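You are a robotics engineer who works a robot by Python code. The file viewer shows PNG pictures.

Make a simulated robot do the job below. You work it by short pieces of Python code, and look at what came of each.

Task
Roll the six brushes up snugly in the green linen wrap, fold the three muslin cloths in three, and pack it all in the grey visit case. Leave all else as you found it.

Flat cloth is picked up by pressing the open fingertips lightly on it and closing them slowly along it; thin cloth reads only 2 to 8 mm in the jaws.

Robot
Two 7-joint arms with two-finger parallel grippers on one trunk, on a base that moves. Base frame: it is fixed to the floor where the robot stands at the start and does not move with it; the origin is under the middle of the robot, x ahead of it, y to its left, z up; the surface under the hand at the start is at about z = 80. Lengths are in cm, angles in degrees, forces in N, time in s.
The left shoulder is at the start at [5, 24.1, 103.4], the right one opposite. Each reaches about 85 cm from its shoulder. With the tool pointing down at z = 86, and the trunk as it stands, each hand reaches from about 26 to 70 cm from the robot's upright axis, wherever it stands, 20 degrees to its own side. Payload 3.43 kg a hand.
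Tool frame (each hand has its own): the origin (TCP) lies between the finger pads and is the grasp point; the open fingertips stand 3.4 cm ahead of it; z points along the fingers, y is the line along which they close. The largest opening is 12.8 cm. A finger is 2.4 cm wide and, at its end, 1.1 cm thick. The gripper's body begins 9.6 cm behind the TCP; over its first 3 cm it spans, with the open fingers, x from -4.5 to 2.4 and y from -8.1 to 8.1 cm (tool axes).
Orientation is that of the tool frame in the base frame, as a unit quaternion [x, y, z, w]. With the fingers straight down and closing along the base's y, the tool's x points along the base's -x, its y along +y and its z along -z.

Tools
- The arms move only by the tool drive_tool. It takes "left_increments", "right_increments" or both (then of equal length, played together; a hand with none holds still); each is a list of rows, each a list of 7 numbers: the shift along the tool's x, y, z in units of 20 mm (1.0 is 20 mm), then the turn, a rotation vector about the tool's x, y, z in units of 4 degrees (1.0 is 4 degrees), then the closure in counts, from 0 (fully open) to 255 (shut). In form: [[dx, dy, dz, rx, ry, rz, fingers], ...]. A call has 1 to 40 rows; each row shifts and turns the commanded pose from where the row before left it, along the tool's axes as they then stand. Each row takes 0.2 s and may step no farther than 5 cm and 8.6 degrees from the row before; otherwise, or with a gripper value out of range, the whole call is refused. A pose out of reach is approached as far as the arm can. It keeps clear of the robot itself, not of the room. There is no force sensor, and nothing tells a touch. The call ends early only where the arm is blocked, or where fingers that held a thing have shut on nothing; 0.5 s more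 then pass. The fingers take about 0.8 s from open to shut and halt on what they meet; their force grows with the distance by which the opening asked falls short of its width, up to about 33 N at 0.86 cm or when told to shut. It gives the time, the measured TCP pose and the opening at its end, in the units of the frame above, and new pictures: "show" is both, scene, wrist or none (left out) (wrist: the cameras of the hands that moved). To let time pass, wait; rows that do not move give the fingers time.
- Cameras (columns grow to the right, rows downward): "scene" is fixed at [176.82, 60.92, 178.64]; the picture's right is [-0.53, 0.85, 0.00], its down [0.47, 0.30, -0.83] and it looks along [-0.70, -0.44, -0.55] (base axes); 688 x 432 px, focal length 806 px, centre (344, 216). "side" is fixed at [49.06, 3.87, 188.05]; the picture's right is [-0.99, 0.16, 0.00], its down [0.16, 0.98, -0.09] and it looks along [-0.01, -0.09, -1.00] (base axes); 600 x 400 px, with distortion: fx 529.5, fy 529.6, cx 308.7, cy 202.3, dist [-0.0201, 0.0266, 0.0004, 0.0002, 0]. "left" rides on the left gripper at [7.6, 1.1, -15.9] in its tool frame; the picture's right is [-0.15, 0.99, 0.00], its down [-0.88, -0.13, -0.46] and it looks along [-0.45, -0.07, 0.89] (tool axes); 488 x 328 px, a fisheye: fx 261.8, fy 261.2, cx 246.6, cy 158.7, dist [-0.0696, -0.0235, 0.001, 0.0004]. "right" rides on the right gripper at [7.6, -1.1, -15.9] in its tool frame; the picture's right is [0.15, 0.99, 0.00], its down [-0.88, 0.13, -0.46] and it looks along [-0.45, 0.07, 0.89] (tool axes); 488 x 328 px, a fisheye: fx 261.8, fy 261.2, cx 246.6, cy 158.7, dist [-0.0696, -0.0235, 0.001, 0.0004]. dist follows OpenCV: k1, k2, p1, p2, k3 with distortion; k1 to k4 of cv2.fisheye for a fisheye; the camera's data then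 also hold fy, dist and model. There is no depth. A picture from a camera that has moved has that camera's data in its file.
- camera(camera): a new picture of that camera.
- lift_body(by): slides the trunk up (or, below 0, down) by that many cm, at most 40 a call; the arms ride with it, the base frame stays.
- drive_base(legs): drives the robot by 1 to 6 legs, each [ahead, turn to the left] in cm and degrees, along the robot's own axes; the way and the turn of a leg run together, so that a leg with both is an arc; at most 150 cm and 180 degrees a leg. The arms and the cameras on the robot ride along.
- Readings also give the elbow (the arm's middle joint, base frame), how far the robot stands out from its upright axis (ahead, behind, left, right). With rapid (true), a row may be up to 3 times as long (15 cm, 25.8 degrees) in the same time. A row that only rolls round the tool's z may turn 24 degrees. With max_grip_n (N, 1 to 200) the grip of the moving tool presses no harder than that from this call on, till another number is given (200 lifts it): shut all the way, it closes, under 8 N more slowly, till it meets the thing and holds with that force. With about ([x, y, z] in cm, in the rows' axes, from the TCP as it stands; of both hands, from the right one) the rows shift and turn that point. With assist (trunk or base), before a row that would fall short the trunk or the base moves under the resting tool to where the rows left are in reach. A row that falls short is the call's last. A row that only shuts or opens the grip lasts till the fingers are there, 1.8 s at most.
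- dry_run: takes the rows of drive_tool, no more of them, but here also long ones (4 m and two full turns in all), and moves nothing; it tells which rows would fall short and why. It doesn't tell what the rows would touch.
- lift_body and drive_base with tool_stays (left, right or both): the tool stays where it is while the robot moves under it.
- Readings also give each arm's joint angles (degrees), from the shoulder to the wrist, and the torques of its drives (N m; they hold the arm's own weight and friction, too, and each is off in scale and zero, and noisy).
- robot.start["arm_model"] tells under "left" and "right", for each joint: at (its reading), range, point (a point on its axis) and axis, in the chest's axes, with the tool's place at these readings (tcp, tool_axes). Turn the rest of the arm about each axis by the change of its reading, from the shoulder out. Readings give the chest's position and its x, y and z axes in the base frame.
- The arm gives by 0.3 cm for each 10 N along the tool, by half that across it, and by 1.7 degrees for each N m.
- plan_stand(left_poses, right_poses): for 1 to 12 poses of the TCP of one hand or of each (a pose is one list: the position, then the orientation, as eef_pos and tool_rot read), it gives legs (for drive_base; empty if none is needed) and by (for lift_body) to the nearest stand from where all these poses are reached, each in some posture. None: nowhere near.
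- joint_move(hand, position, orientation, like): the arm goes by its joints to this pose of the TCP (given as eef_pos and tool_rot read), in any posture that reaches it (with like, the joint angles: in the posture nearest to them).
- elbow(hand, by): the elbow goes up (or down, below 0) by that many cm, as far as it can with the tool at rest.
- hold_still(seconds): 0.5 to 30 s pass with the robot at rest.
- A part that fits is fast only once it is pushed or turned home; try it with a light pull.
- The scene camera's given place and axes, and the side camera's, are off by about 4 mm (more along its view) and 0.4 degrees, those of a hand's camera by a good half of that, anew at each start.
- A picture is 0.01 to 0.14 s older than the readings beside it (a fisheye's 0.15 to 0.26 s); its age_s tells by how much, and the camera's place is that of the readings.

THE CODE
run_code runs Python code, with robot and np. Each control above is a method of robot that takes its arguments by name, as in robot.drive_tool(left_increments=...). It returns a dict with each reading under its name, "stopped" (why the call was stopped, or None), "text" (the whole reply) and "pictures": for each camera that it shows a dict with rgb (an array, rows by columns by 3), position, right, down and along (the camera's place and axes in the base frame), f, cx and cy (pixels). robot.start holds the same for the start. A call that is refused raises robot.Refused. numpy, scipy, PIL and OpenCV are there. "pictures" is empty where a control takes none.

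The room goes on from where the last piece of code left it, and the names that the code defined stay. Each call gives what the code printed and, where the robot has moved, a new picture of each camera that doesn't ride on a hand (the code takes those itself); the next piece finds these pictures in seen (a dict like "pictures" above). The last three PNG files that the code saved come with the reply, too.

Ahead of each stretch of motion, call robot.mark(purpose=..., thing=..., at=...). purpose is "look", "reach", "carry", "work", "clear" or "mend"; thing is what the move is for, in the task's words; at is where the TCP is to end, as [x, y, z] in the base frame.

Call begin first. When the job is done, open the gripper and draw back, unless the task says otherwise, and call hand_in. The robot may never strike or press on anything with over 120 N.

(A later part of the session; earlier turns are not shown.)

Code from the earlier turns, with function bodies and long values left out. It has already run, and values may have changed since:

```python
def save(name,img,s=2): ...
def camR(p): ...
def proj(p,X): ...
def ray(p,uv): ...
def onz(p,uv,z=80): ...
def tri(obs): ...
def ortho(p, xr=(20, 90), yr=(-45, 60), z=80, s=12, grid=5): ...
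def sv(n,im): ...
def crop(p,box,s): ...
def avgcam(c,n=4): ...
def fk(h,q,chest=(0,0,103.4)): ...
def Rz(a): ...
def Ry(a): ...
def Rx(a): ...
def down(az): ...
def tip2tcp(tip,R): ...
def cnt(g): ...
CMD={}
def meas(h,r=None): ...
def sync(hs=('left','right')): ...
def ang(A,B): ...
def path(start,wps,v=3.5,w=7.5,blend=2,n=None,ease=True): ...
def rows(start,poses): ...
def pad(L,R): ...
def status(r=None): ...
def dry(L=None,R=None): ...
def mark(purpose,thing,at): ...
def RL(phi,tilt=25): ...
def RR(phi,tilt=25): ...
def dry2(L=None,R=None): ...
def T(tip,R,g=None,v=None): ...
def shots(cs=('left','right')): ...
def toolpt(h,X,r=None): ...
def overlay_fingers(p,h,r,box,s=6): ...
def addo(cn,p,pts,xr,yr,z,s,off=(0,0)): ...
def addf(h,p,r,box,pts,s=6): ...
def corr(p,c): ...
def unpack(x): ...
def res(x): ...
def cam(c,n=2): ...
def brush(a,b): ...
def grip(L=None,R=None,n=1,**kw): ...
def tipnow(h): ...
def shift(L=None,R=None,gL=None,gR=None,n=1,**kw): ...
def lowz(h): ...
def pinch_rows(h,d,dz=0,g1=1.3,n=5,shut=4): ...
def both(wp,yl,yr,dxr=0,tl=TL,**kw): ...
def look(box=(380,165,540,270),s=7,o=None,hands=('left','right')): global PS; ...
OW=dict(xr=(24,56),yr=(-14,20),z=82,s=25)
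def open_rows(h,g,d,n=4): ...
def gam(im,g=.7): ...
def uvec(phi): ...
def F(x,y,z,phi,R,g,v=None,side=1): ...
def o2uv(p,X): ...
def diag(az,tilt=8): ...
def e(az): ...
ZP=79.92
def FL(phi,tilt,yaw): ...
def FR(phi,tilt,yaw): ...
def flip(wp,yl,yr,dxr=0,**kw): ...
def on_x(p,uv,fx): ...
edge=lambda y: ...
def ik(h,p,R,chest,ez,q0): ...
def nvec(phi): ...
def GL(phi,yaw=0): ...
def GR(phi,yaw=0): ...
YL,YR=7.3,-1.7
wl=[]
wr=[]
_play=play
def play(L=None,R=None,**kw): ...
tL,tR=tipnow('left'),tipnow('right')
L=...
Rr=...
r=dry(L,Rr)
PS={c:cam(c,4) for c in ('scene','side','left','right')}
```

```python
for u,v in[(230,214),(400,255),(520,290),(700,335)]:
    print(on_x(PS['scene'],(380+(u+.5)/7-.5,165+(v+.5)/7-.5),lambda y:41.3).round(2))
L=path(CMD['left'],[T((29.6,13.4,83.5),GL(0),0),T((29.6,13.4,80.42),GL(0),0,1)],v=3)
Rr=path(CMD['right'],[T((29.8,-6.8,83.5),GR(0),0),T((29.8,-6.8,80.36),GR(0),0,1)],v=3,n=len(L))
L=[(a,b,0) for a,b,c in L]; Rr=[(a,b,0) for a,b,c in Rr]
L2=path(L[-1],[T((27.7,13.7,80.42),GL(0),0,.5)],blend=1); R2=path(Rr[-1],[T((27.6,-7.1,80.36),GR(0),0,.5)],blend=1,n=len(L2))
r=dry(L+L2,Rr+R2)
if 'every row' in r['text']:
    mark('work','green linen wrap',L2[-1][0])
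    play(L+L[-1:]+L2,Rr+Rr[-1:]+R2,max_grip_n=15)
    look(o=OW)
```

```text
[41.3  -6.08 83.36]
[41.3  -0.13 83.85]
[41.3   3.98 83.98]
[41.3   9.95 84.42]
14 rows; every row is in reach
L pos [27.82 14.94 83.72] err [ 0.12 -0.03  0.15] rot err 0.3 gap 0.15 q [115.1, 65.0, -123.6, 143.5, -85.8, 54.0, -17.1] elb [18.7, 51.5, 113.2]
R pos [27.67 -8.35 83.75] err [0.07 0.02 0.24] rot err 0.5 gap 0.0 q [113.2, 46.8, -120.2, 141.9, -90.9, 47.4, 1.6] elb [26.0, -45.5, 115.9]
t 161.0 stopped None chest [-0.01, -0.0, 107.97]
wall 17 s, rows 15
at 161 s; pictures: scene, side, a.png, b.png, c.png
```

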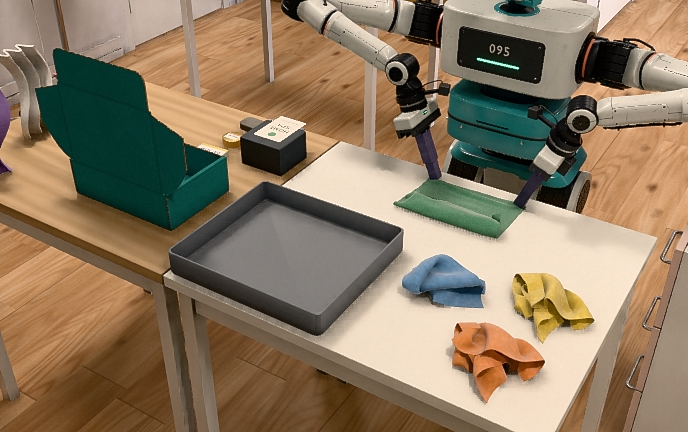

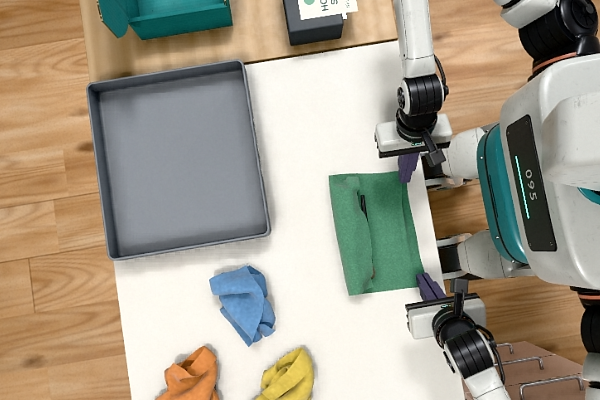

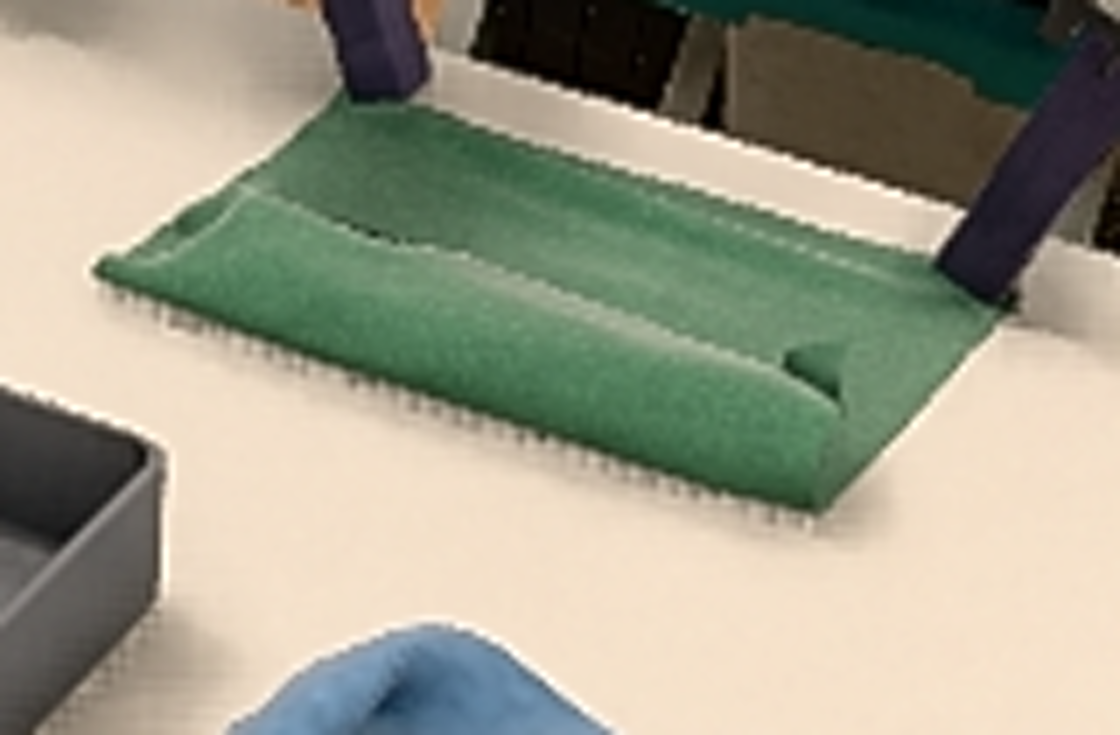

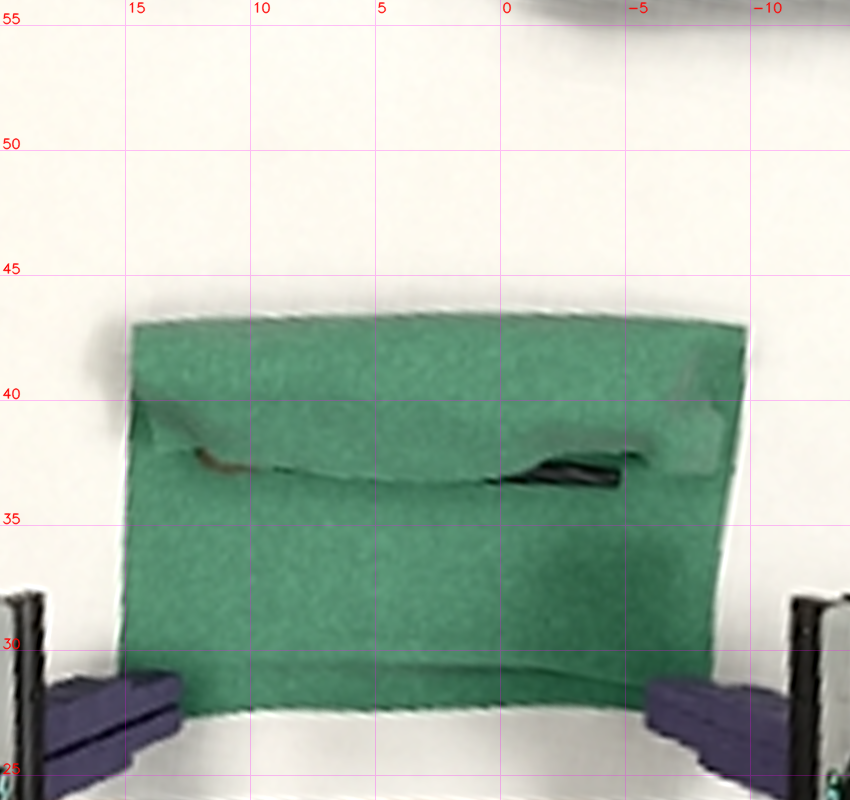

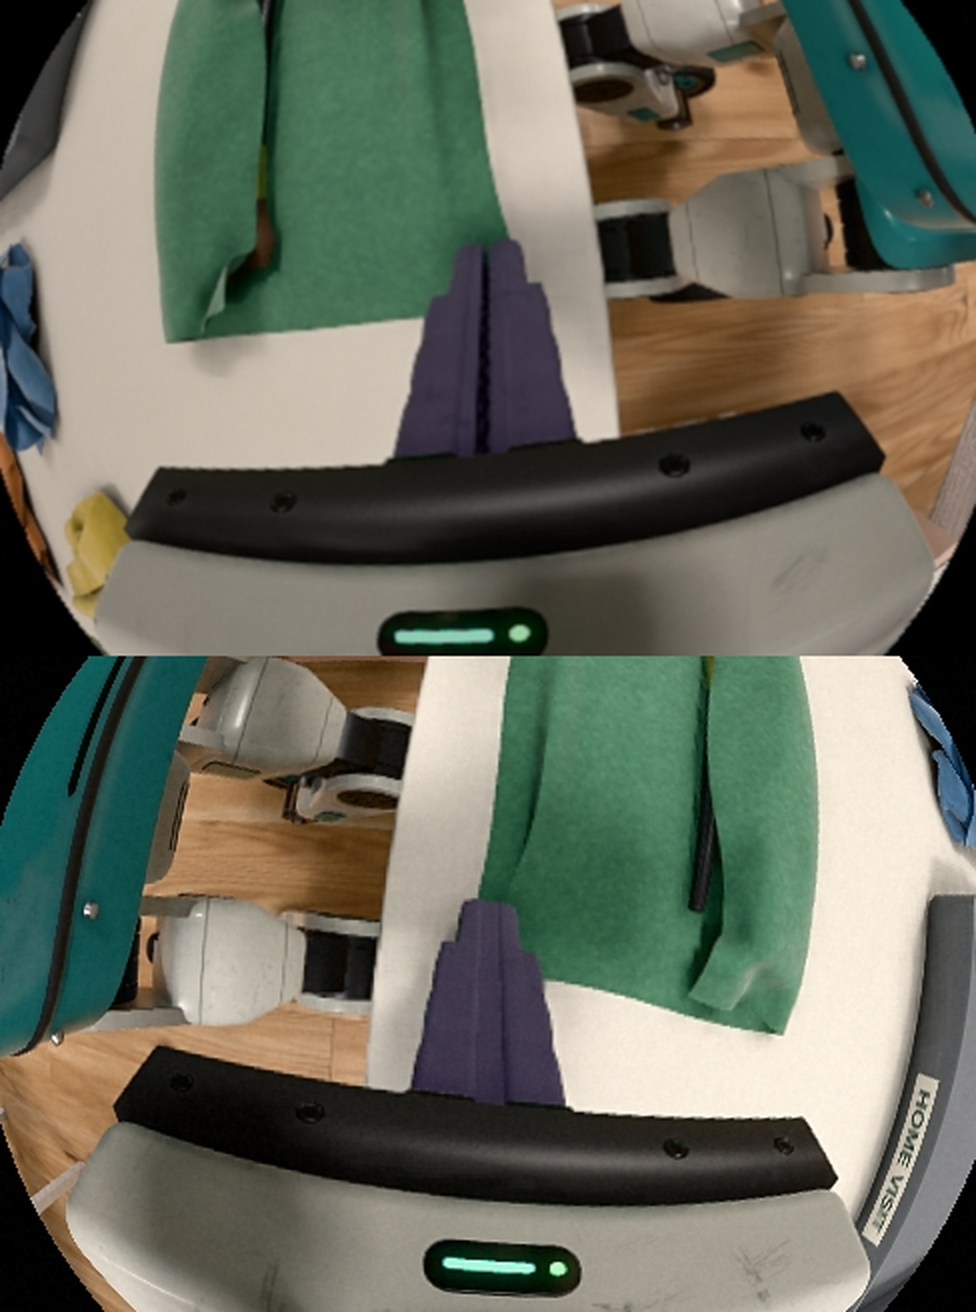

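```python
gp=4.0
L=path(CMD['left'],[T((27.9,13.7,81.6),GL(0),0,1),T((29.5,13.1,83),down(218),gp)],blend=1)
Rr=path(CMD['right'],[T((27.8,-7.1,81.6),GR(0),0,1),T((29.8,-6.4,83),down(142),gp)],blend=1)
L=[(a,b,0 if c<1.3 else c) for a,b,c in L]; Rr=[(a,b,0 if c<1.3 else c) for a,b,c in Rr]
r=dry(L,Rr)
if 'every row' in r['text']:
    mark('reach','green linen wrap',L[-1][0])
    play(L,Rr)
    look()
    sv('b.png',np.hstack([ortho(PS['left'],xr=(24,40),yr=(4,20),z=80.2,s=40,grid=1),ortho(PS['right'],xr=(24,40),yr=(-13,3),z=80.2,s=40,grid=1)]))
```

```text
10 rows; every row is in reach
L pos [29.54 13.09 86.44] err [ 0.04 -0.01  0.04] rot err 0.3 gap 4.05 q [119.0, 37.2, -114.0, 135.0, -77.0, 70.7, -51.4] elb [27.9, 41.4, 119.7]
R pos [29.78 -6.46 86.4 ] err [-0.02 -0.06 -0.  ] rot err 0.2 gap 4.03 q [117.6, 23.1, -110.8, 127.8, -74.6, 67.7, -44.9] elb [31.3, -34.5, 120.8]
t 163.6 stopped None chest [0.01, -0.0, 107.87]
wall 12 s, rows 10
at 164 s; pictures: scene, side, a.png, c.png, b.png
```

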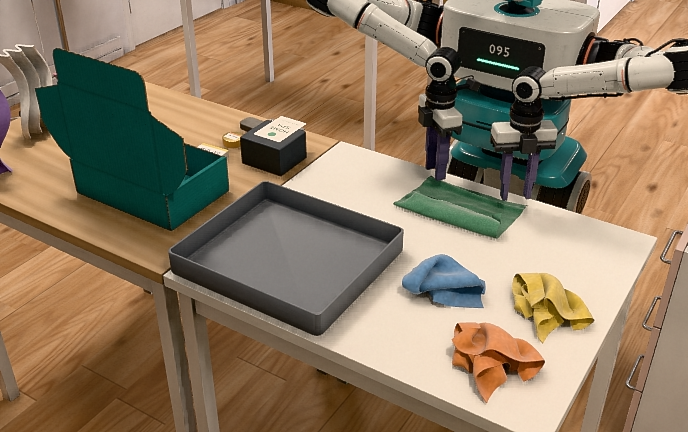

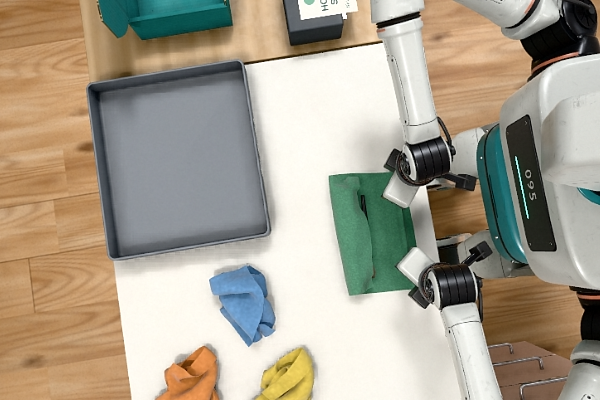

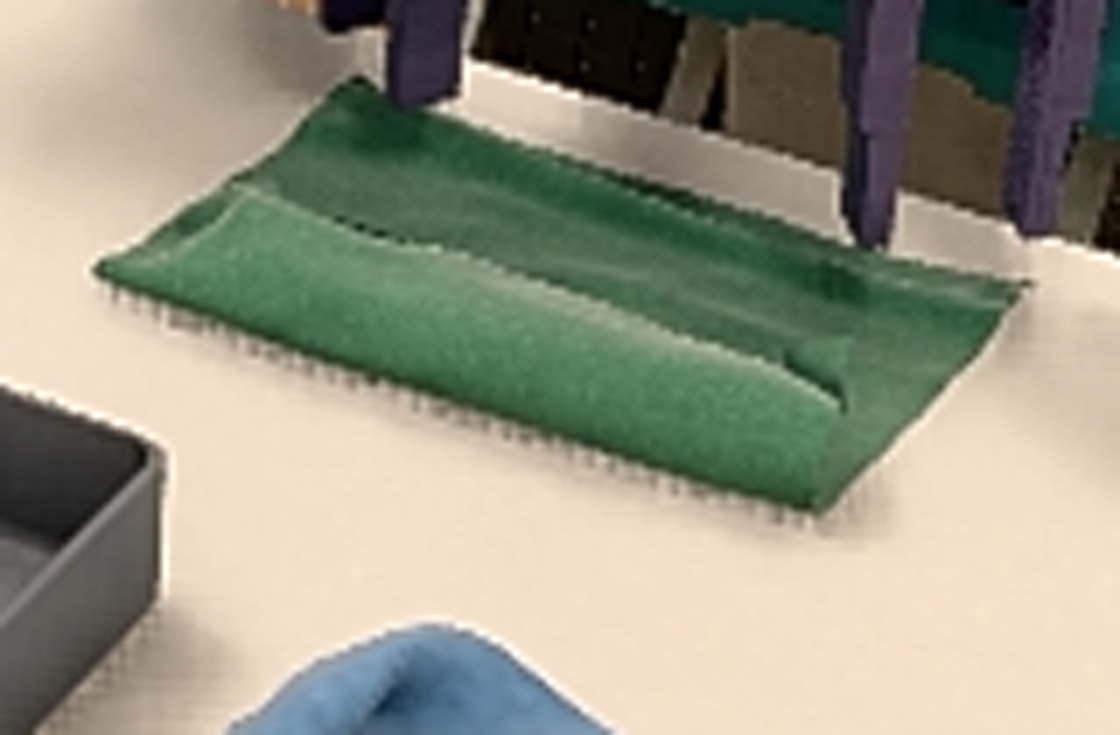

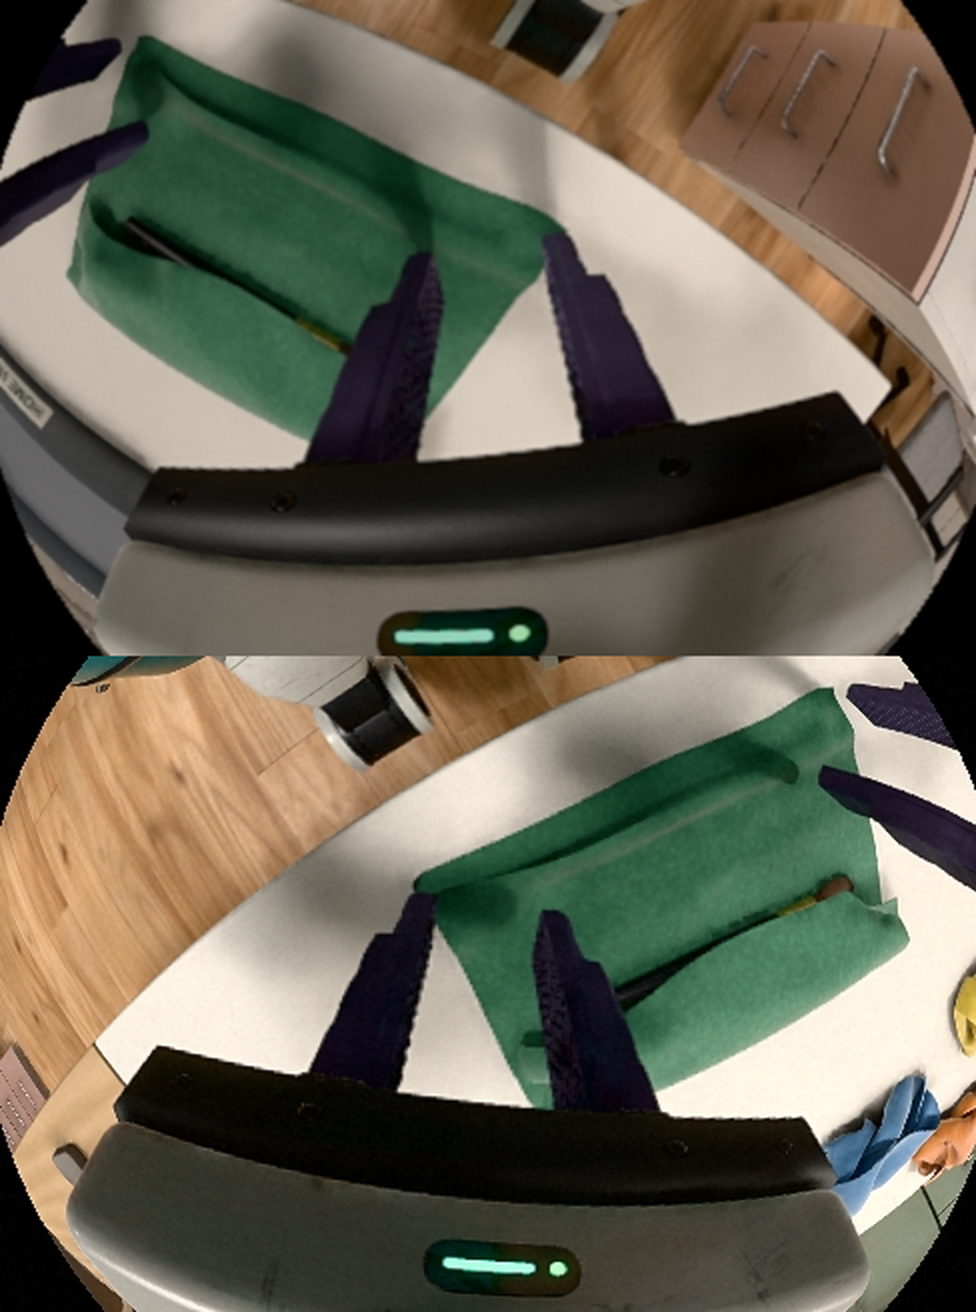

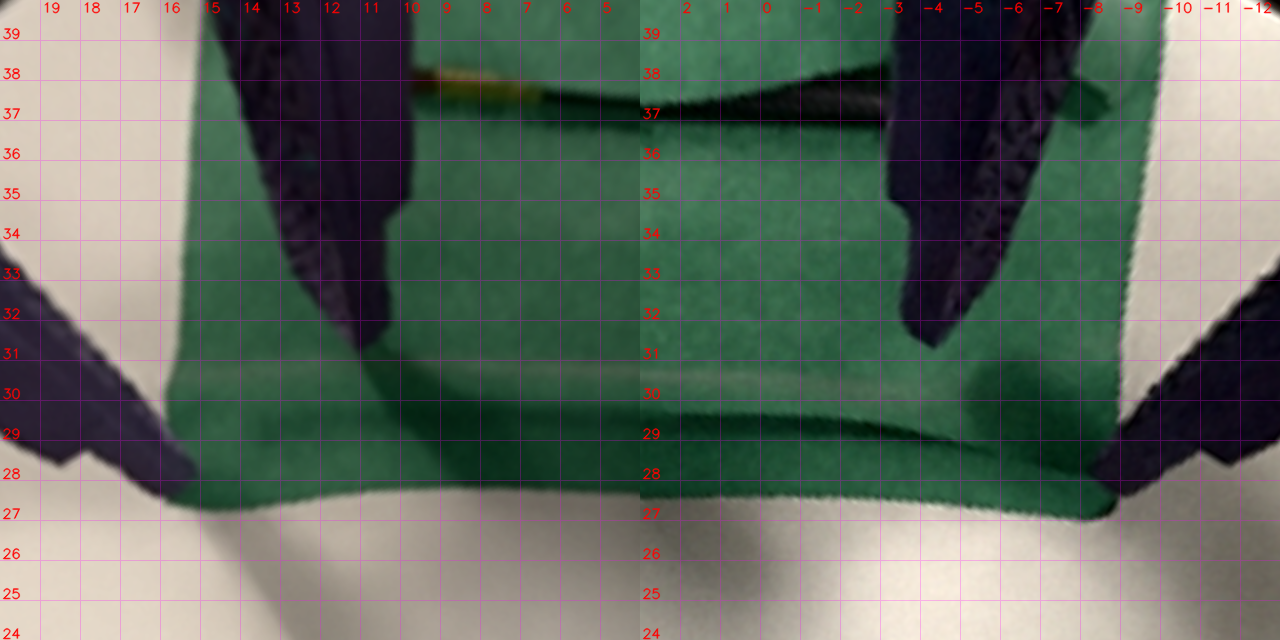

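```python
gp=3.5
pl=np.array([27.4,15.5,0])+e(311)*(1.1+gp/2); pr=np.array([27.2,-8.6,0])+e(49)*(1.1+gp/2)
L=path(CMD['left'],[T((pl[0],pl[1],81.5),down(218),gp,1.2),T((pl[0],pl[1],ZP+.02),down(218),gp,.9)],blend=1)
Rr=path(CMD['right'],[T((pr[0],pr[1],81.5),down(142),gp,1.2),T((pr[0],pr[1],ZP-.04),down(142),gp,.9)],blend=1,n=len(L))
r=dry(L,Rr)
if 'every row' in r['text']:
    mark('reach','green linen wrap',L[-1][0])
    play(L,Rr); print(lowz('left'),lowz('right'))
    save('b.png',np.vstack([cam('left')['rgb'],cam('right')['rgb']]),2)
    mark('work','green linen wrap',L[-1][0])
    grip(L=0,R=0,max_grip_n=8)
    look()
```

```text
4 rows; every row is in reach
L pos [29.27 13.29 83.52] err [ 0.   -0.06  0.18] rot err 0.1 gap 3.44 q [116.4, 36.3, -118.3, 135.9, -83.1, 67.0, -49.1] elb [28.7, 41.0, 118.6]
R pos [29.02 -6.47 83.55] err [-0.05 -0.02  0.27] rot err 0.1 gap 3.53 q [114.7, 21.4, -113.9, 129.1, -80.0, 64.9, -41.3] elb [32.2, -33.7, 119.5]
t 165.1 stopped None chest [-0.04, -0.0, 107.91]
wall 8 s, rows 4
[np.float64(80.12), np.float64(80.12)] [np.float64(80.15), np.float64(80.14)]
L pos [29.25 13.26 83.53] err [-0.02 -0.09  0.19] rot err 0.3 gap 0.17 q [116.3, 36.4, -118.3, 136.1, -83.4, 66.9, -49.2] elb [28.7, 41.1, 118.6]
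R pos [29.02 -6.39 83.55] err [-0.05  0.06  0.27] rot err 0.2 gap 0.21 q [115.2, 21.0, -114.4, 129.1, -79.8, 64.3, -41.1] elb [32.1, -33.5, 119.8]
t 167.9 stopped None chest [-0.06, -0.0, 107.92]
wall 25 s, rows 1
at 168 s; pictures: scene, side, b.png, a.png, c.png
```

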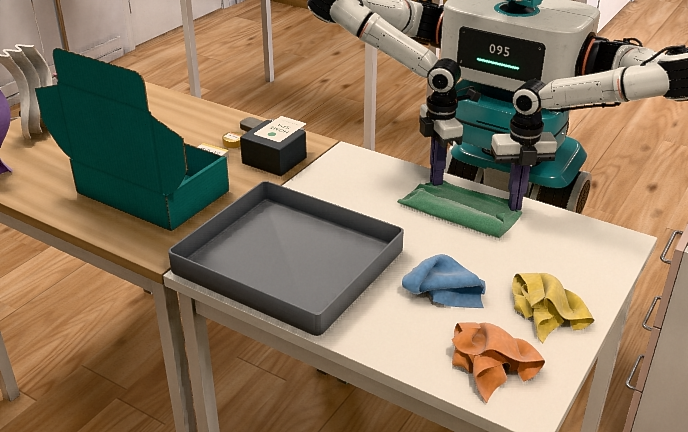

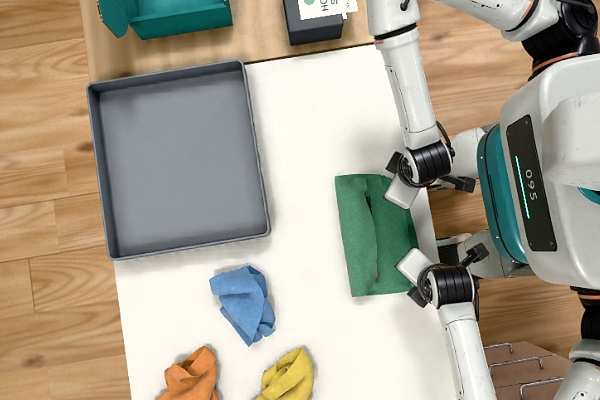

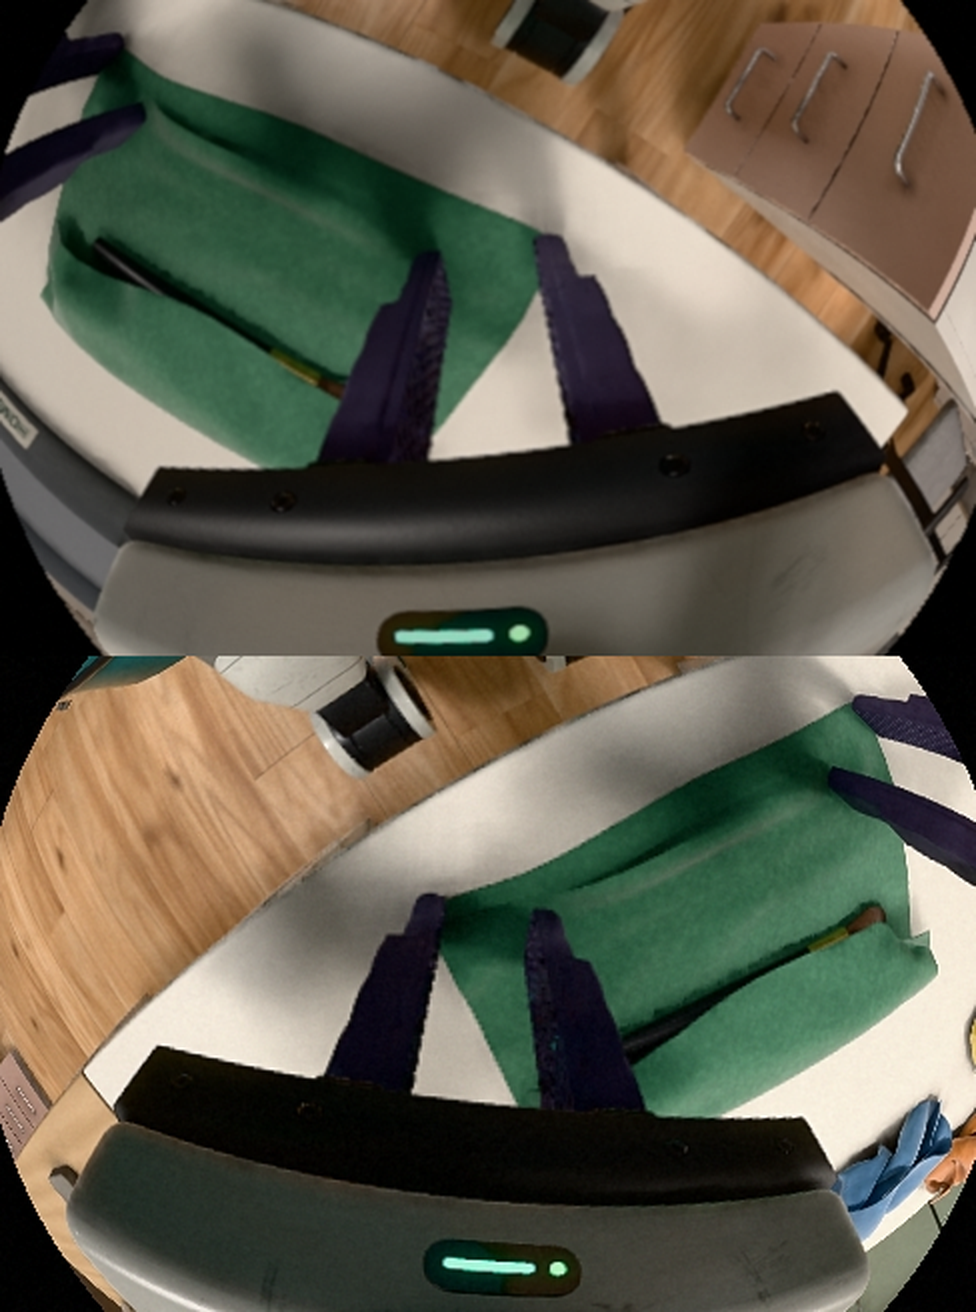

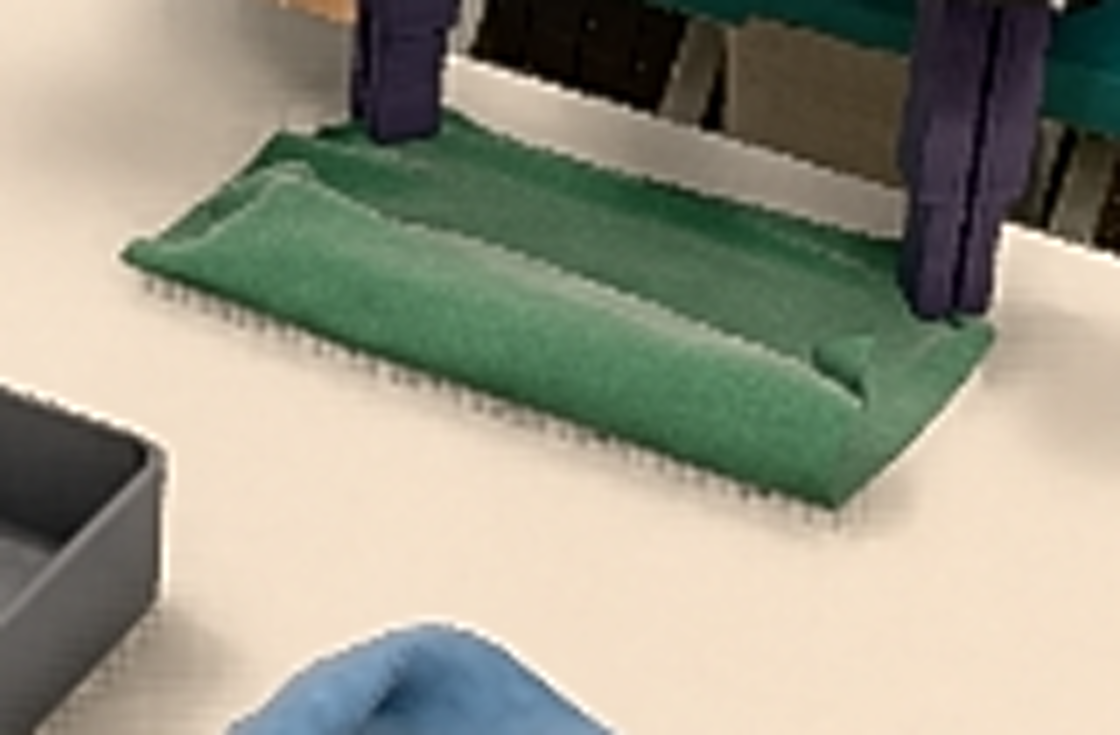

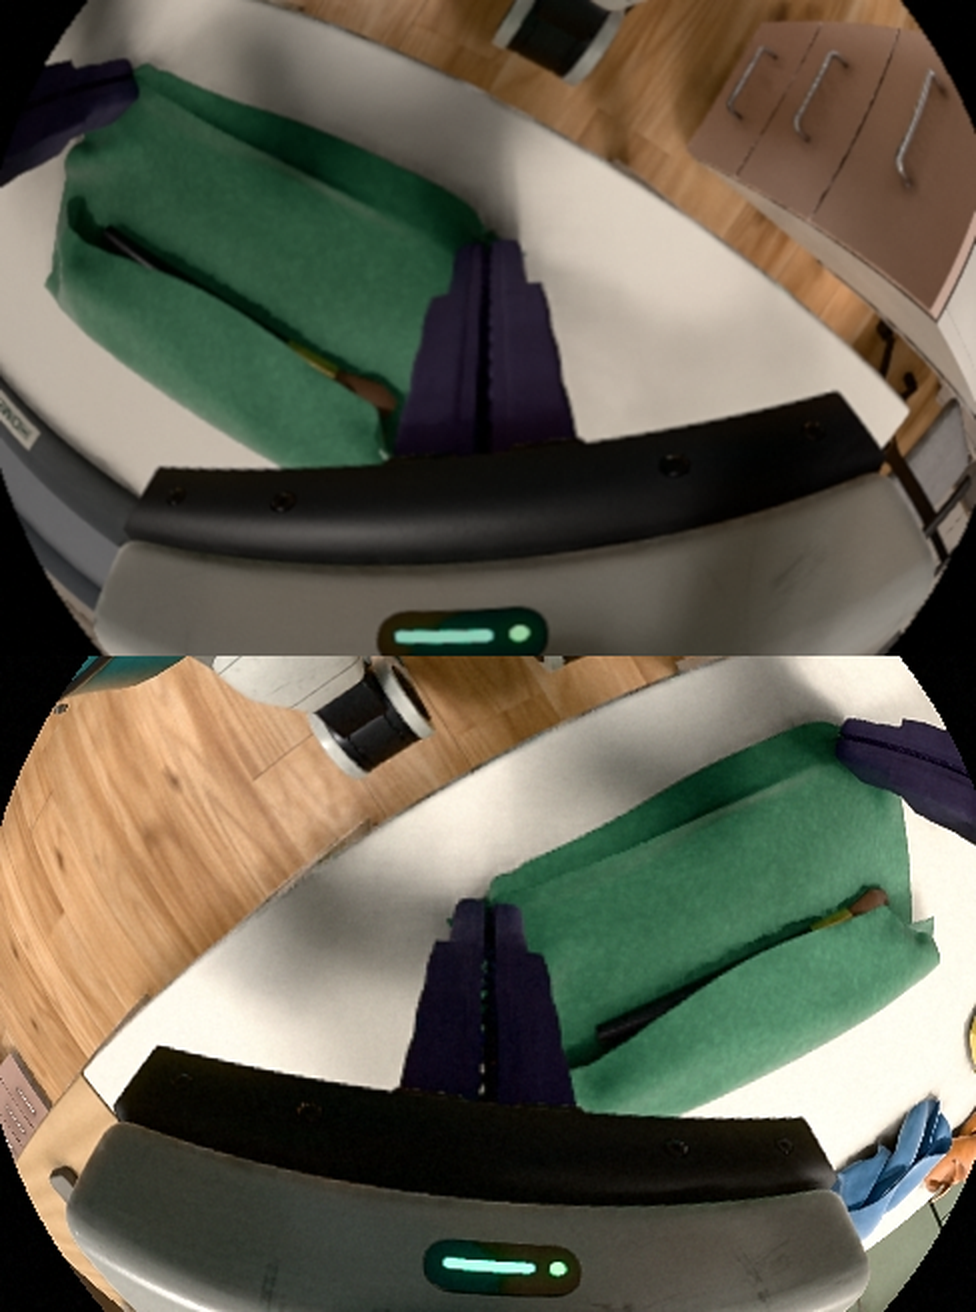

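```python
L,Rr=flip([(29.8,83.2,0,5,-42,0),(31.4,85.8,0,12,-28,0),(33.8,87.3,5,20,-14,0),(36.6,87.7,12,26,-4,0)],13.3,-6.4,dxr=-.2,v=1.1,w=6,blend=1)
r=dry(L,Rr)
if 'every row' in r['text']:
    mark('work','green linen wrap',L[-1][0])
    play(L,Rr,max_grip_n=15)
    look(o=OW)
```

```text
13 rows; every row is in reach
L pos [37.21 14.69 90.76] err [-0.03 -0.1   0.07] rot err 0.5 gap 0.17 q [114.3, 55.0, -113.1, 113.6, -52.6, 67.8, -43.1] elb [22.9, 48.4, 115.2]
R pos [36.94 -7.84 90.74] err [-0.1   0.05  0.05] rot err 0.5 gap 0.21 q [111.2, 44.5, -109.1, 113.3, -54.2, 62.3, -33.5] elb [27.1, -44.5, 115.9]
t 171.0 stopped None chest [-0.01, 0.0, 107.98]
wall 31 s, rows 13
at 171 s; pictures: scene, side, a.png, b.png, c.png
```

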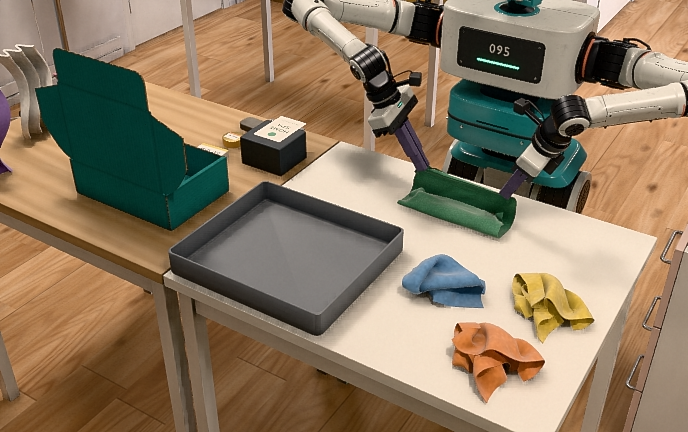

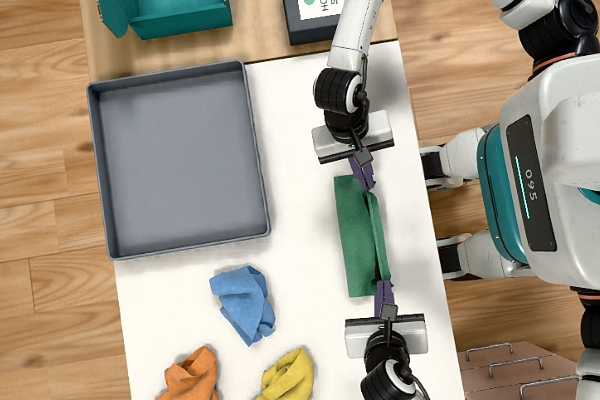

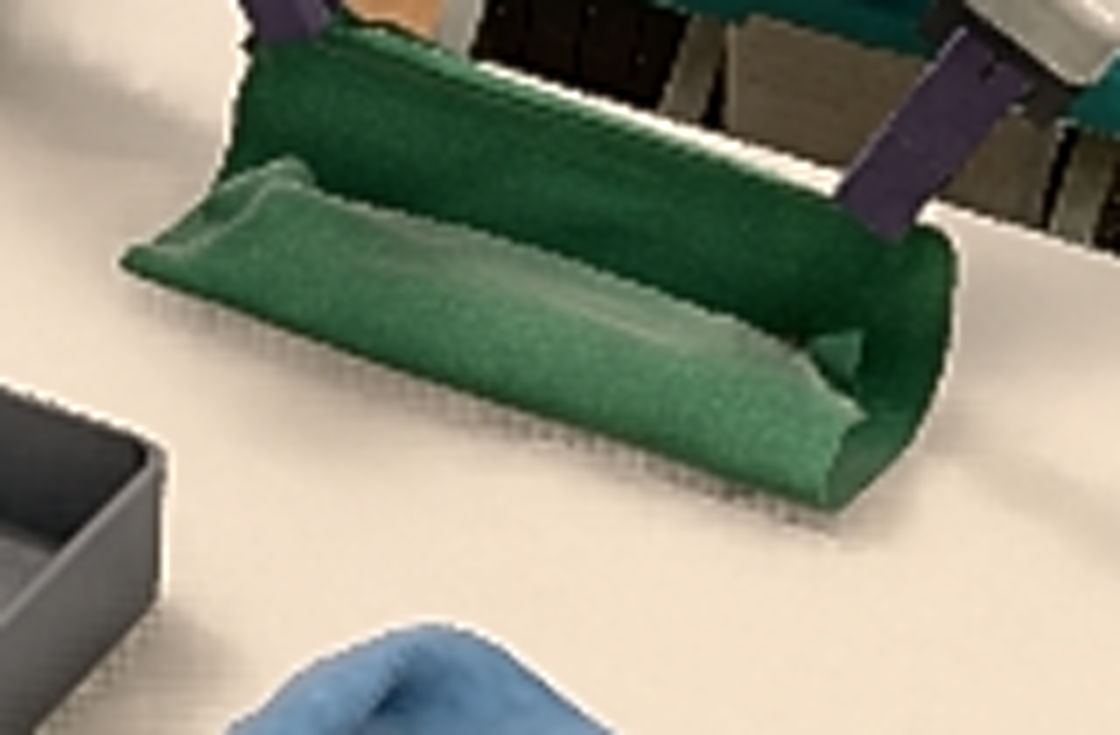

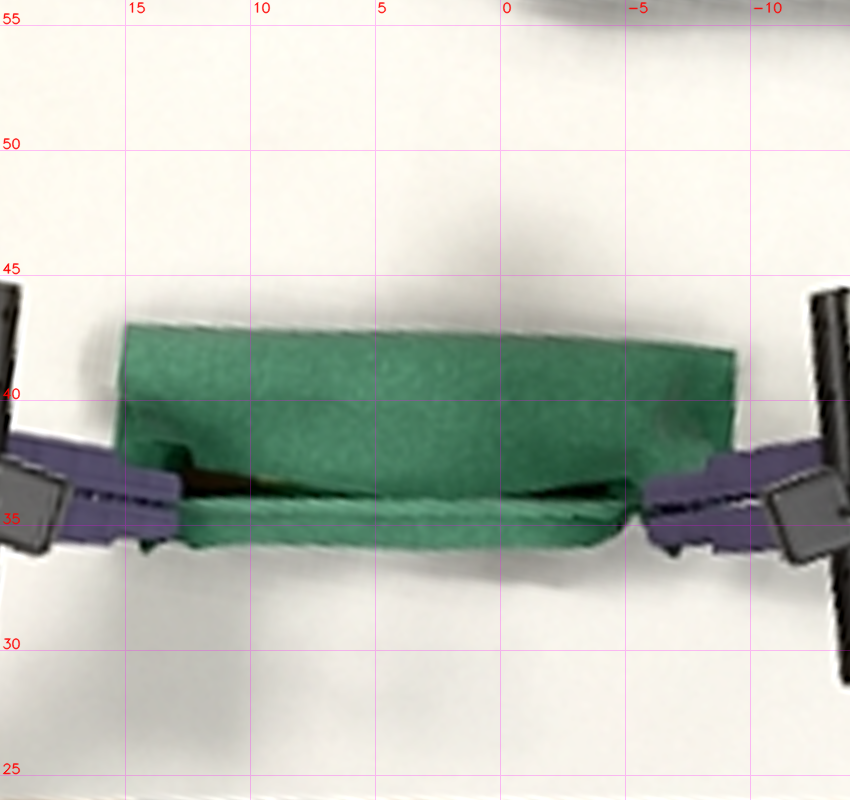

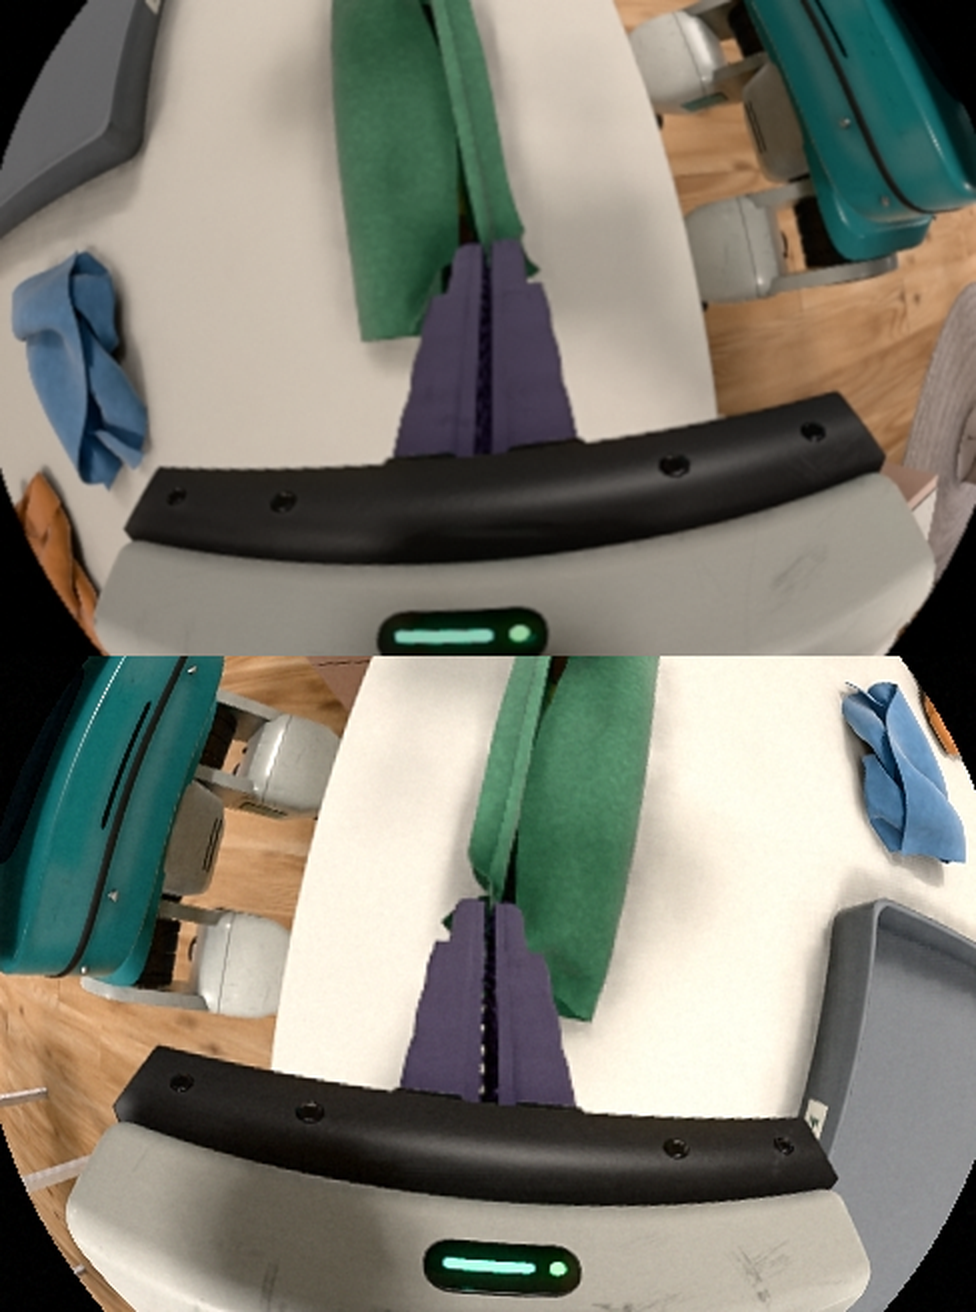

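```python
L,Rr=flip([(38.0,88.0,18,28,-2,0),(39.5,87.8,22,30,0,0),(41.4,86.9,28,30,0,0)],13.25,-6.35,dxr=-.3,v=.6,w=4,blend=1)
r=dry(L,Rr)
if 'every row' in r['text']:
    mark('work','green linen wrap',L[-1][0])
    play(L,Rr)
    look(o=OW)
```

```text
11 rows; every row is in reach
L pos [42.77 14.93 89.57] err [-0.01 -0.02  0.07] rot err 0.1 gap 0.17 q [105.0, 43.0, -113.2, 85.8, -37.1, 80.9, -50.8] elb [28.3, 43.9, 113.3]
R pos [42.42 -8.   89.54] err [-0.06  0.05  0.04] rot err 0.3 gap 0.21 q [101.8, 35.7, -108.0, 86.6, -38.7, 76.0, -43.1] elb [30.9, -40.7, 112.6]
t 173.4 stopped None chest [0.01, 0.01, 107.82]
wall 21 s, rows 11
at 173 s; pictures: scene, side, a.png, b.png, c.png
```

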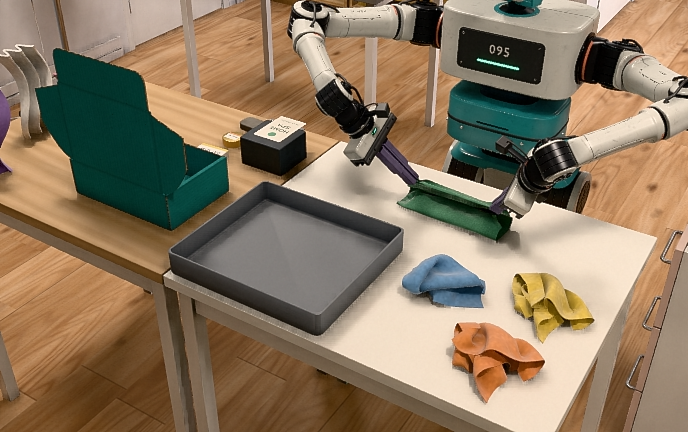

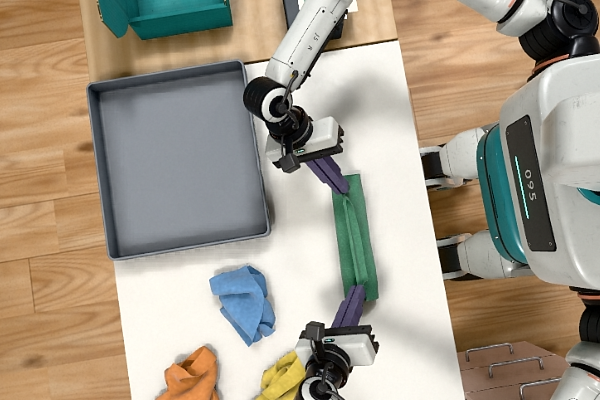

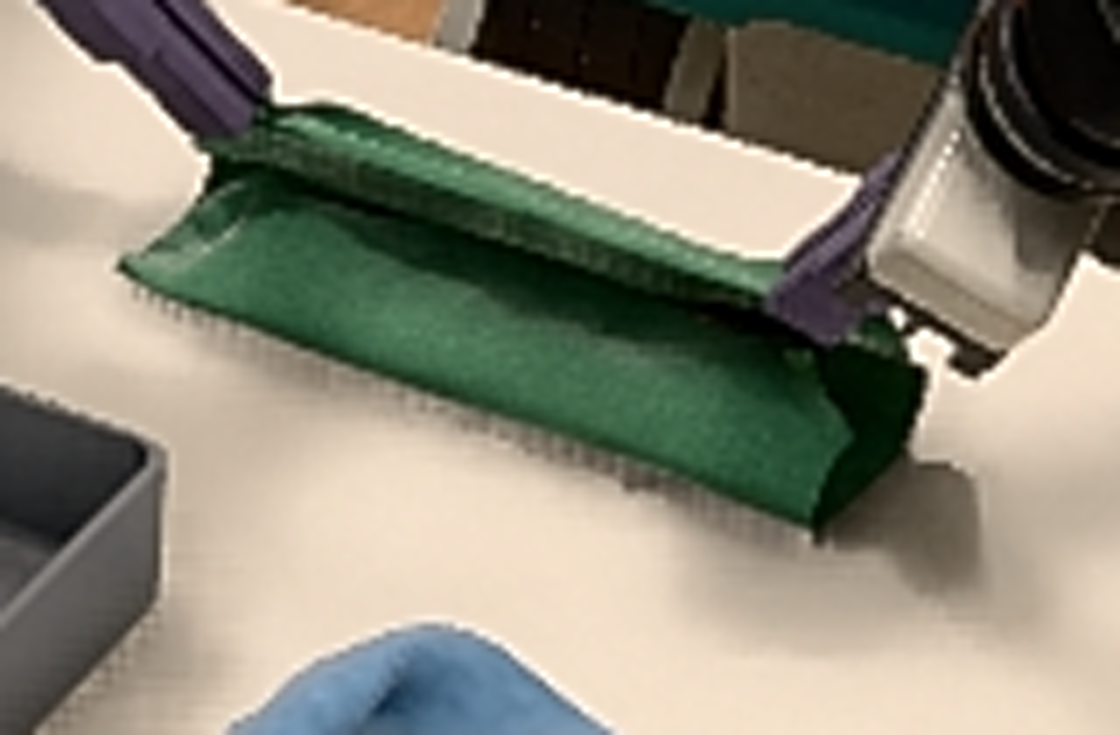

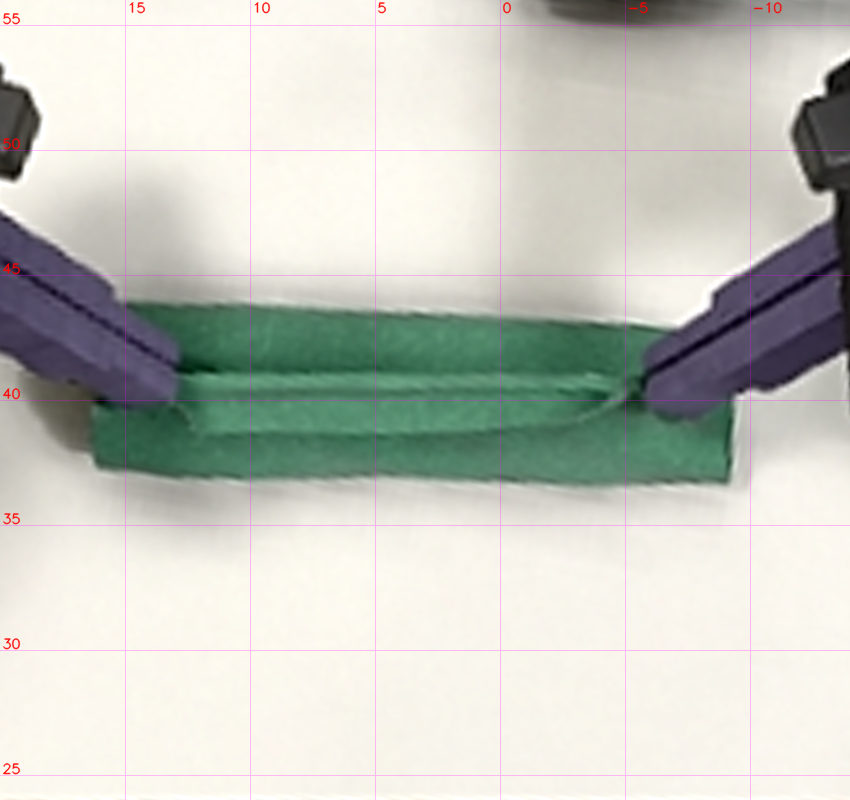

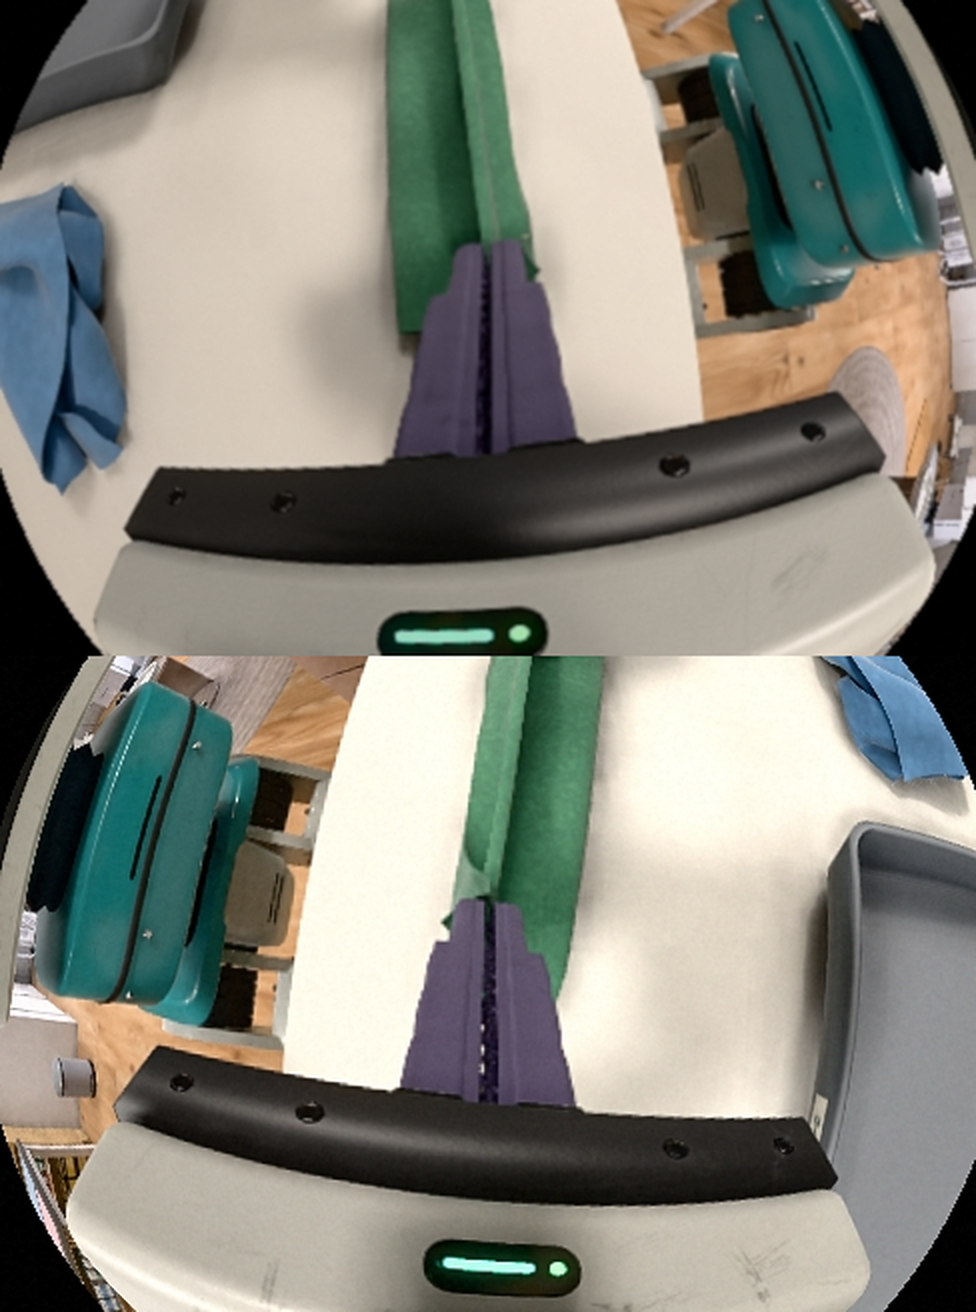

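```python
L,Rr=flip([(42.9,85.5,30,35,5,0),(43.7,83.9,30,40,10,0),(43.5,82.4,28,42,12,0)],13.25,-6.35,dxr=-.5,v=.6,w=4,blend=1)
def body_pts(pose):
    p,R=pose[:2]; return np.array([p+R@[x,y,z] for x in(-4.5,2.4) for y in(-8.1,8.1) for z in(-9.6,-12.6)])
B=np.vstack([body_pts(k) for k in Rr]); print('right body over case: min z',B[B[:,0]>55.5][:,2].min() if (B[:,0]>55.5).any() else None)
r=dry(L,Rr)
if 'every row' in r['text']:
    mark('work','green linen wrap',L[-1][0])
    play(L,Rr)
    look(o=OW)
```

```text
right body over case: min z 88.69012786702781
11 rows; every row is in reach
L pos [44.69 15.47 84.67] err [ 0.   -0.06  0.04] rot err 0.2 gap 0.17 q [95.4, 45.9, -112.8, 80.7, -31.8, 74.4, -49.8] elb [27.9, 45.1, 109.2]
R pos [44.1  -8.61 84.66] err [-0.09  0.02  0.03] rot err 0.1 gap 0.21 q [92.5, 40.3, -107.9, 84.3, -34.7, 67.7, -41.8] elb [29.9, -42.7, 108.3]
t 176.1 stopped None chest [0.0, 0.0, 107.83]
wall 24 s, rows 11
at 176 s; pictures: scene, side, a.png, b.png, c.png
```

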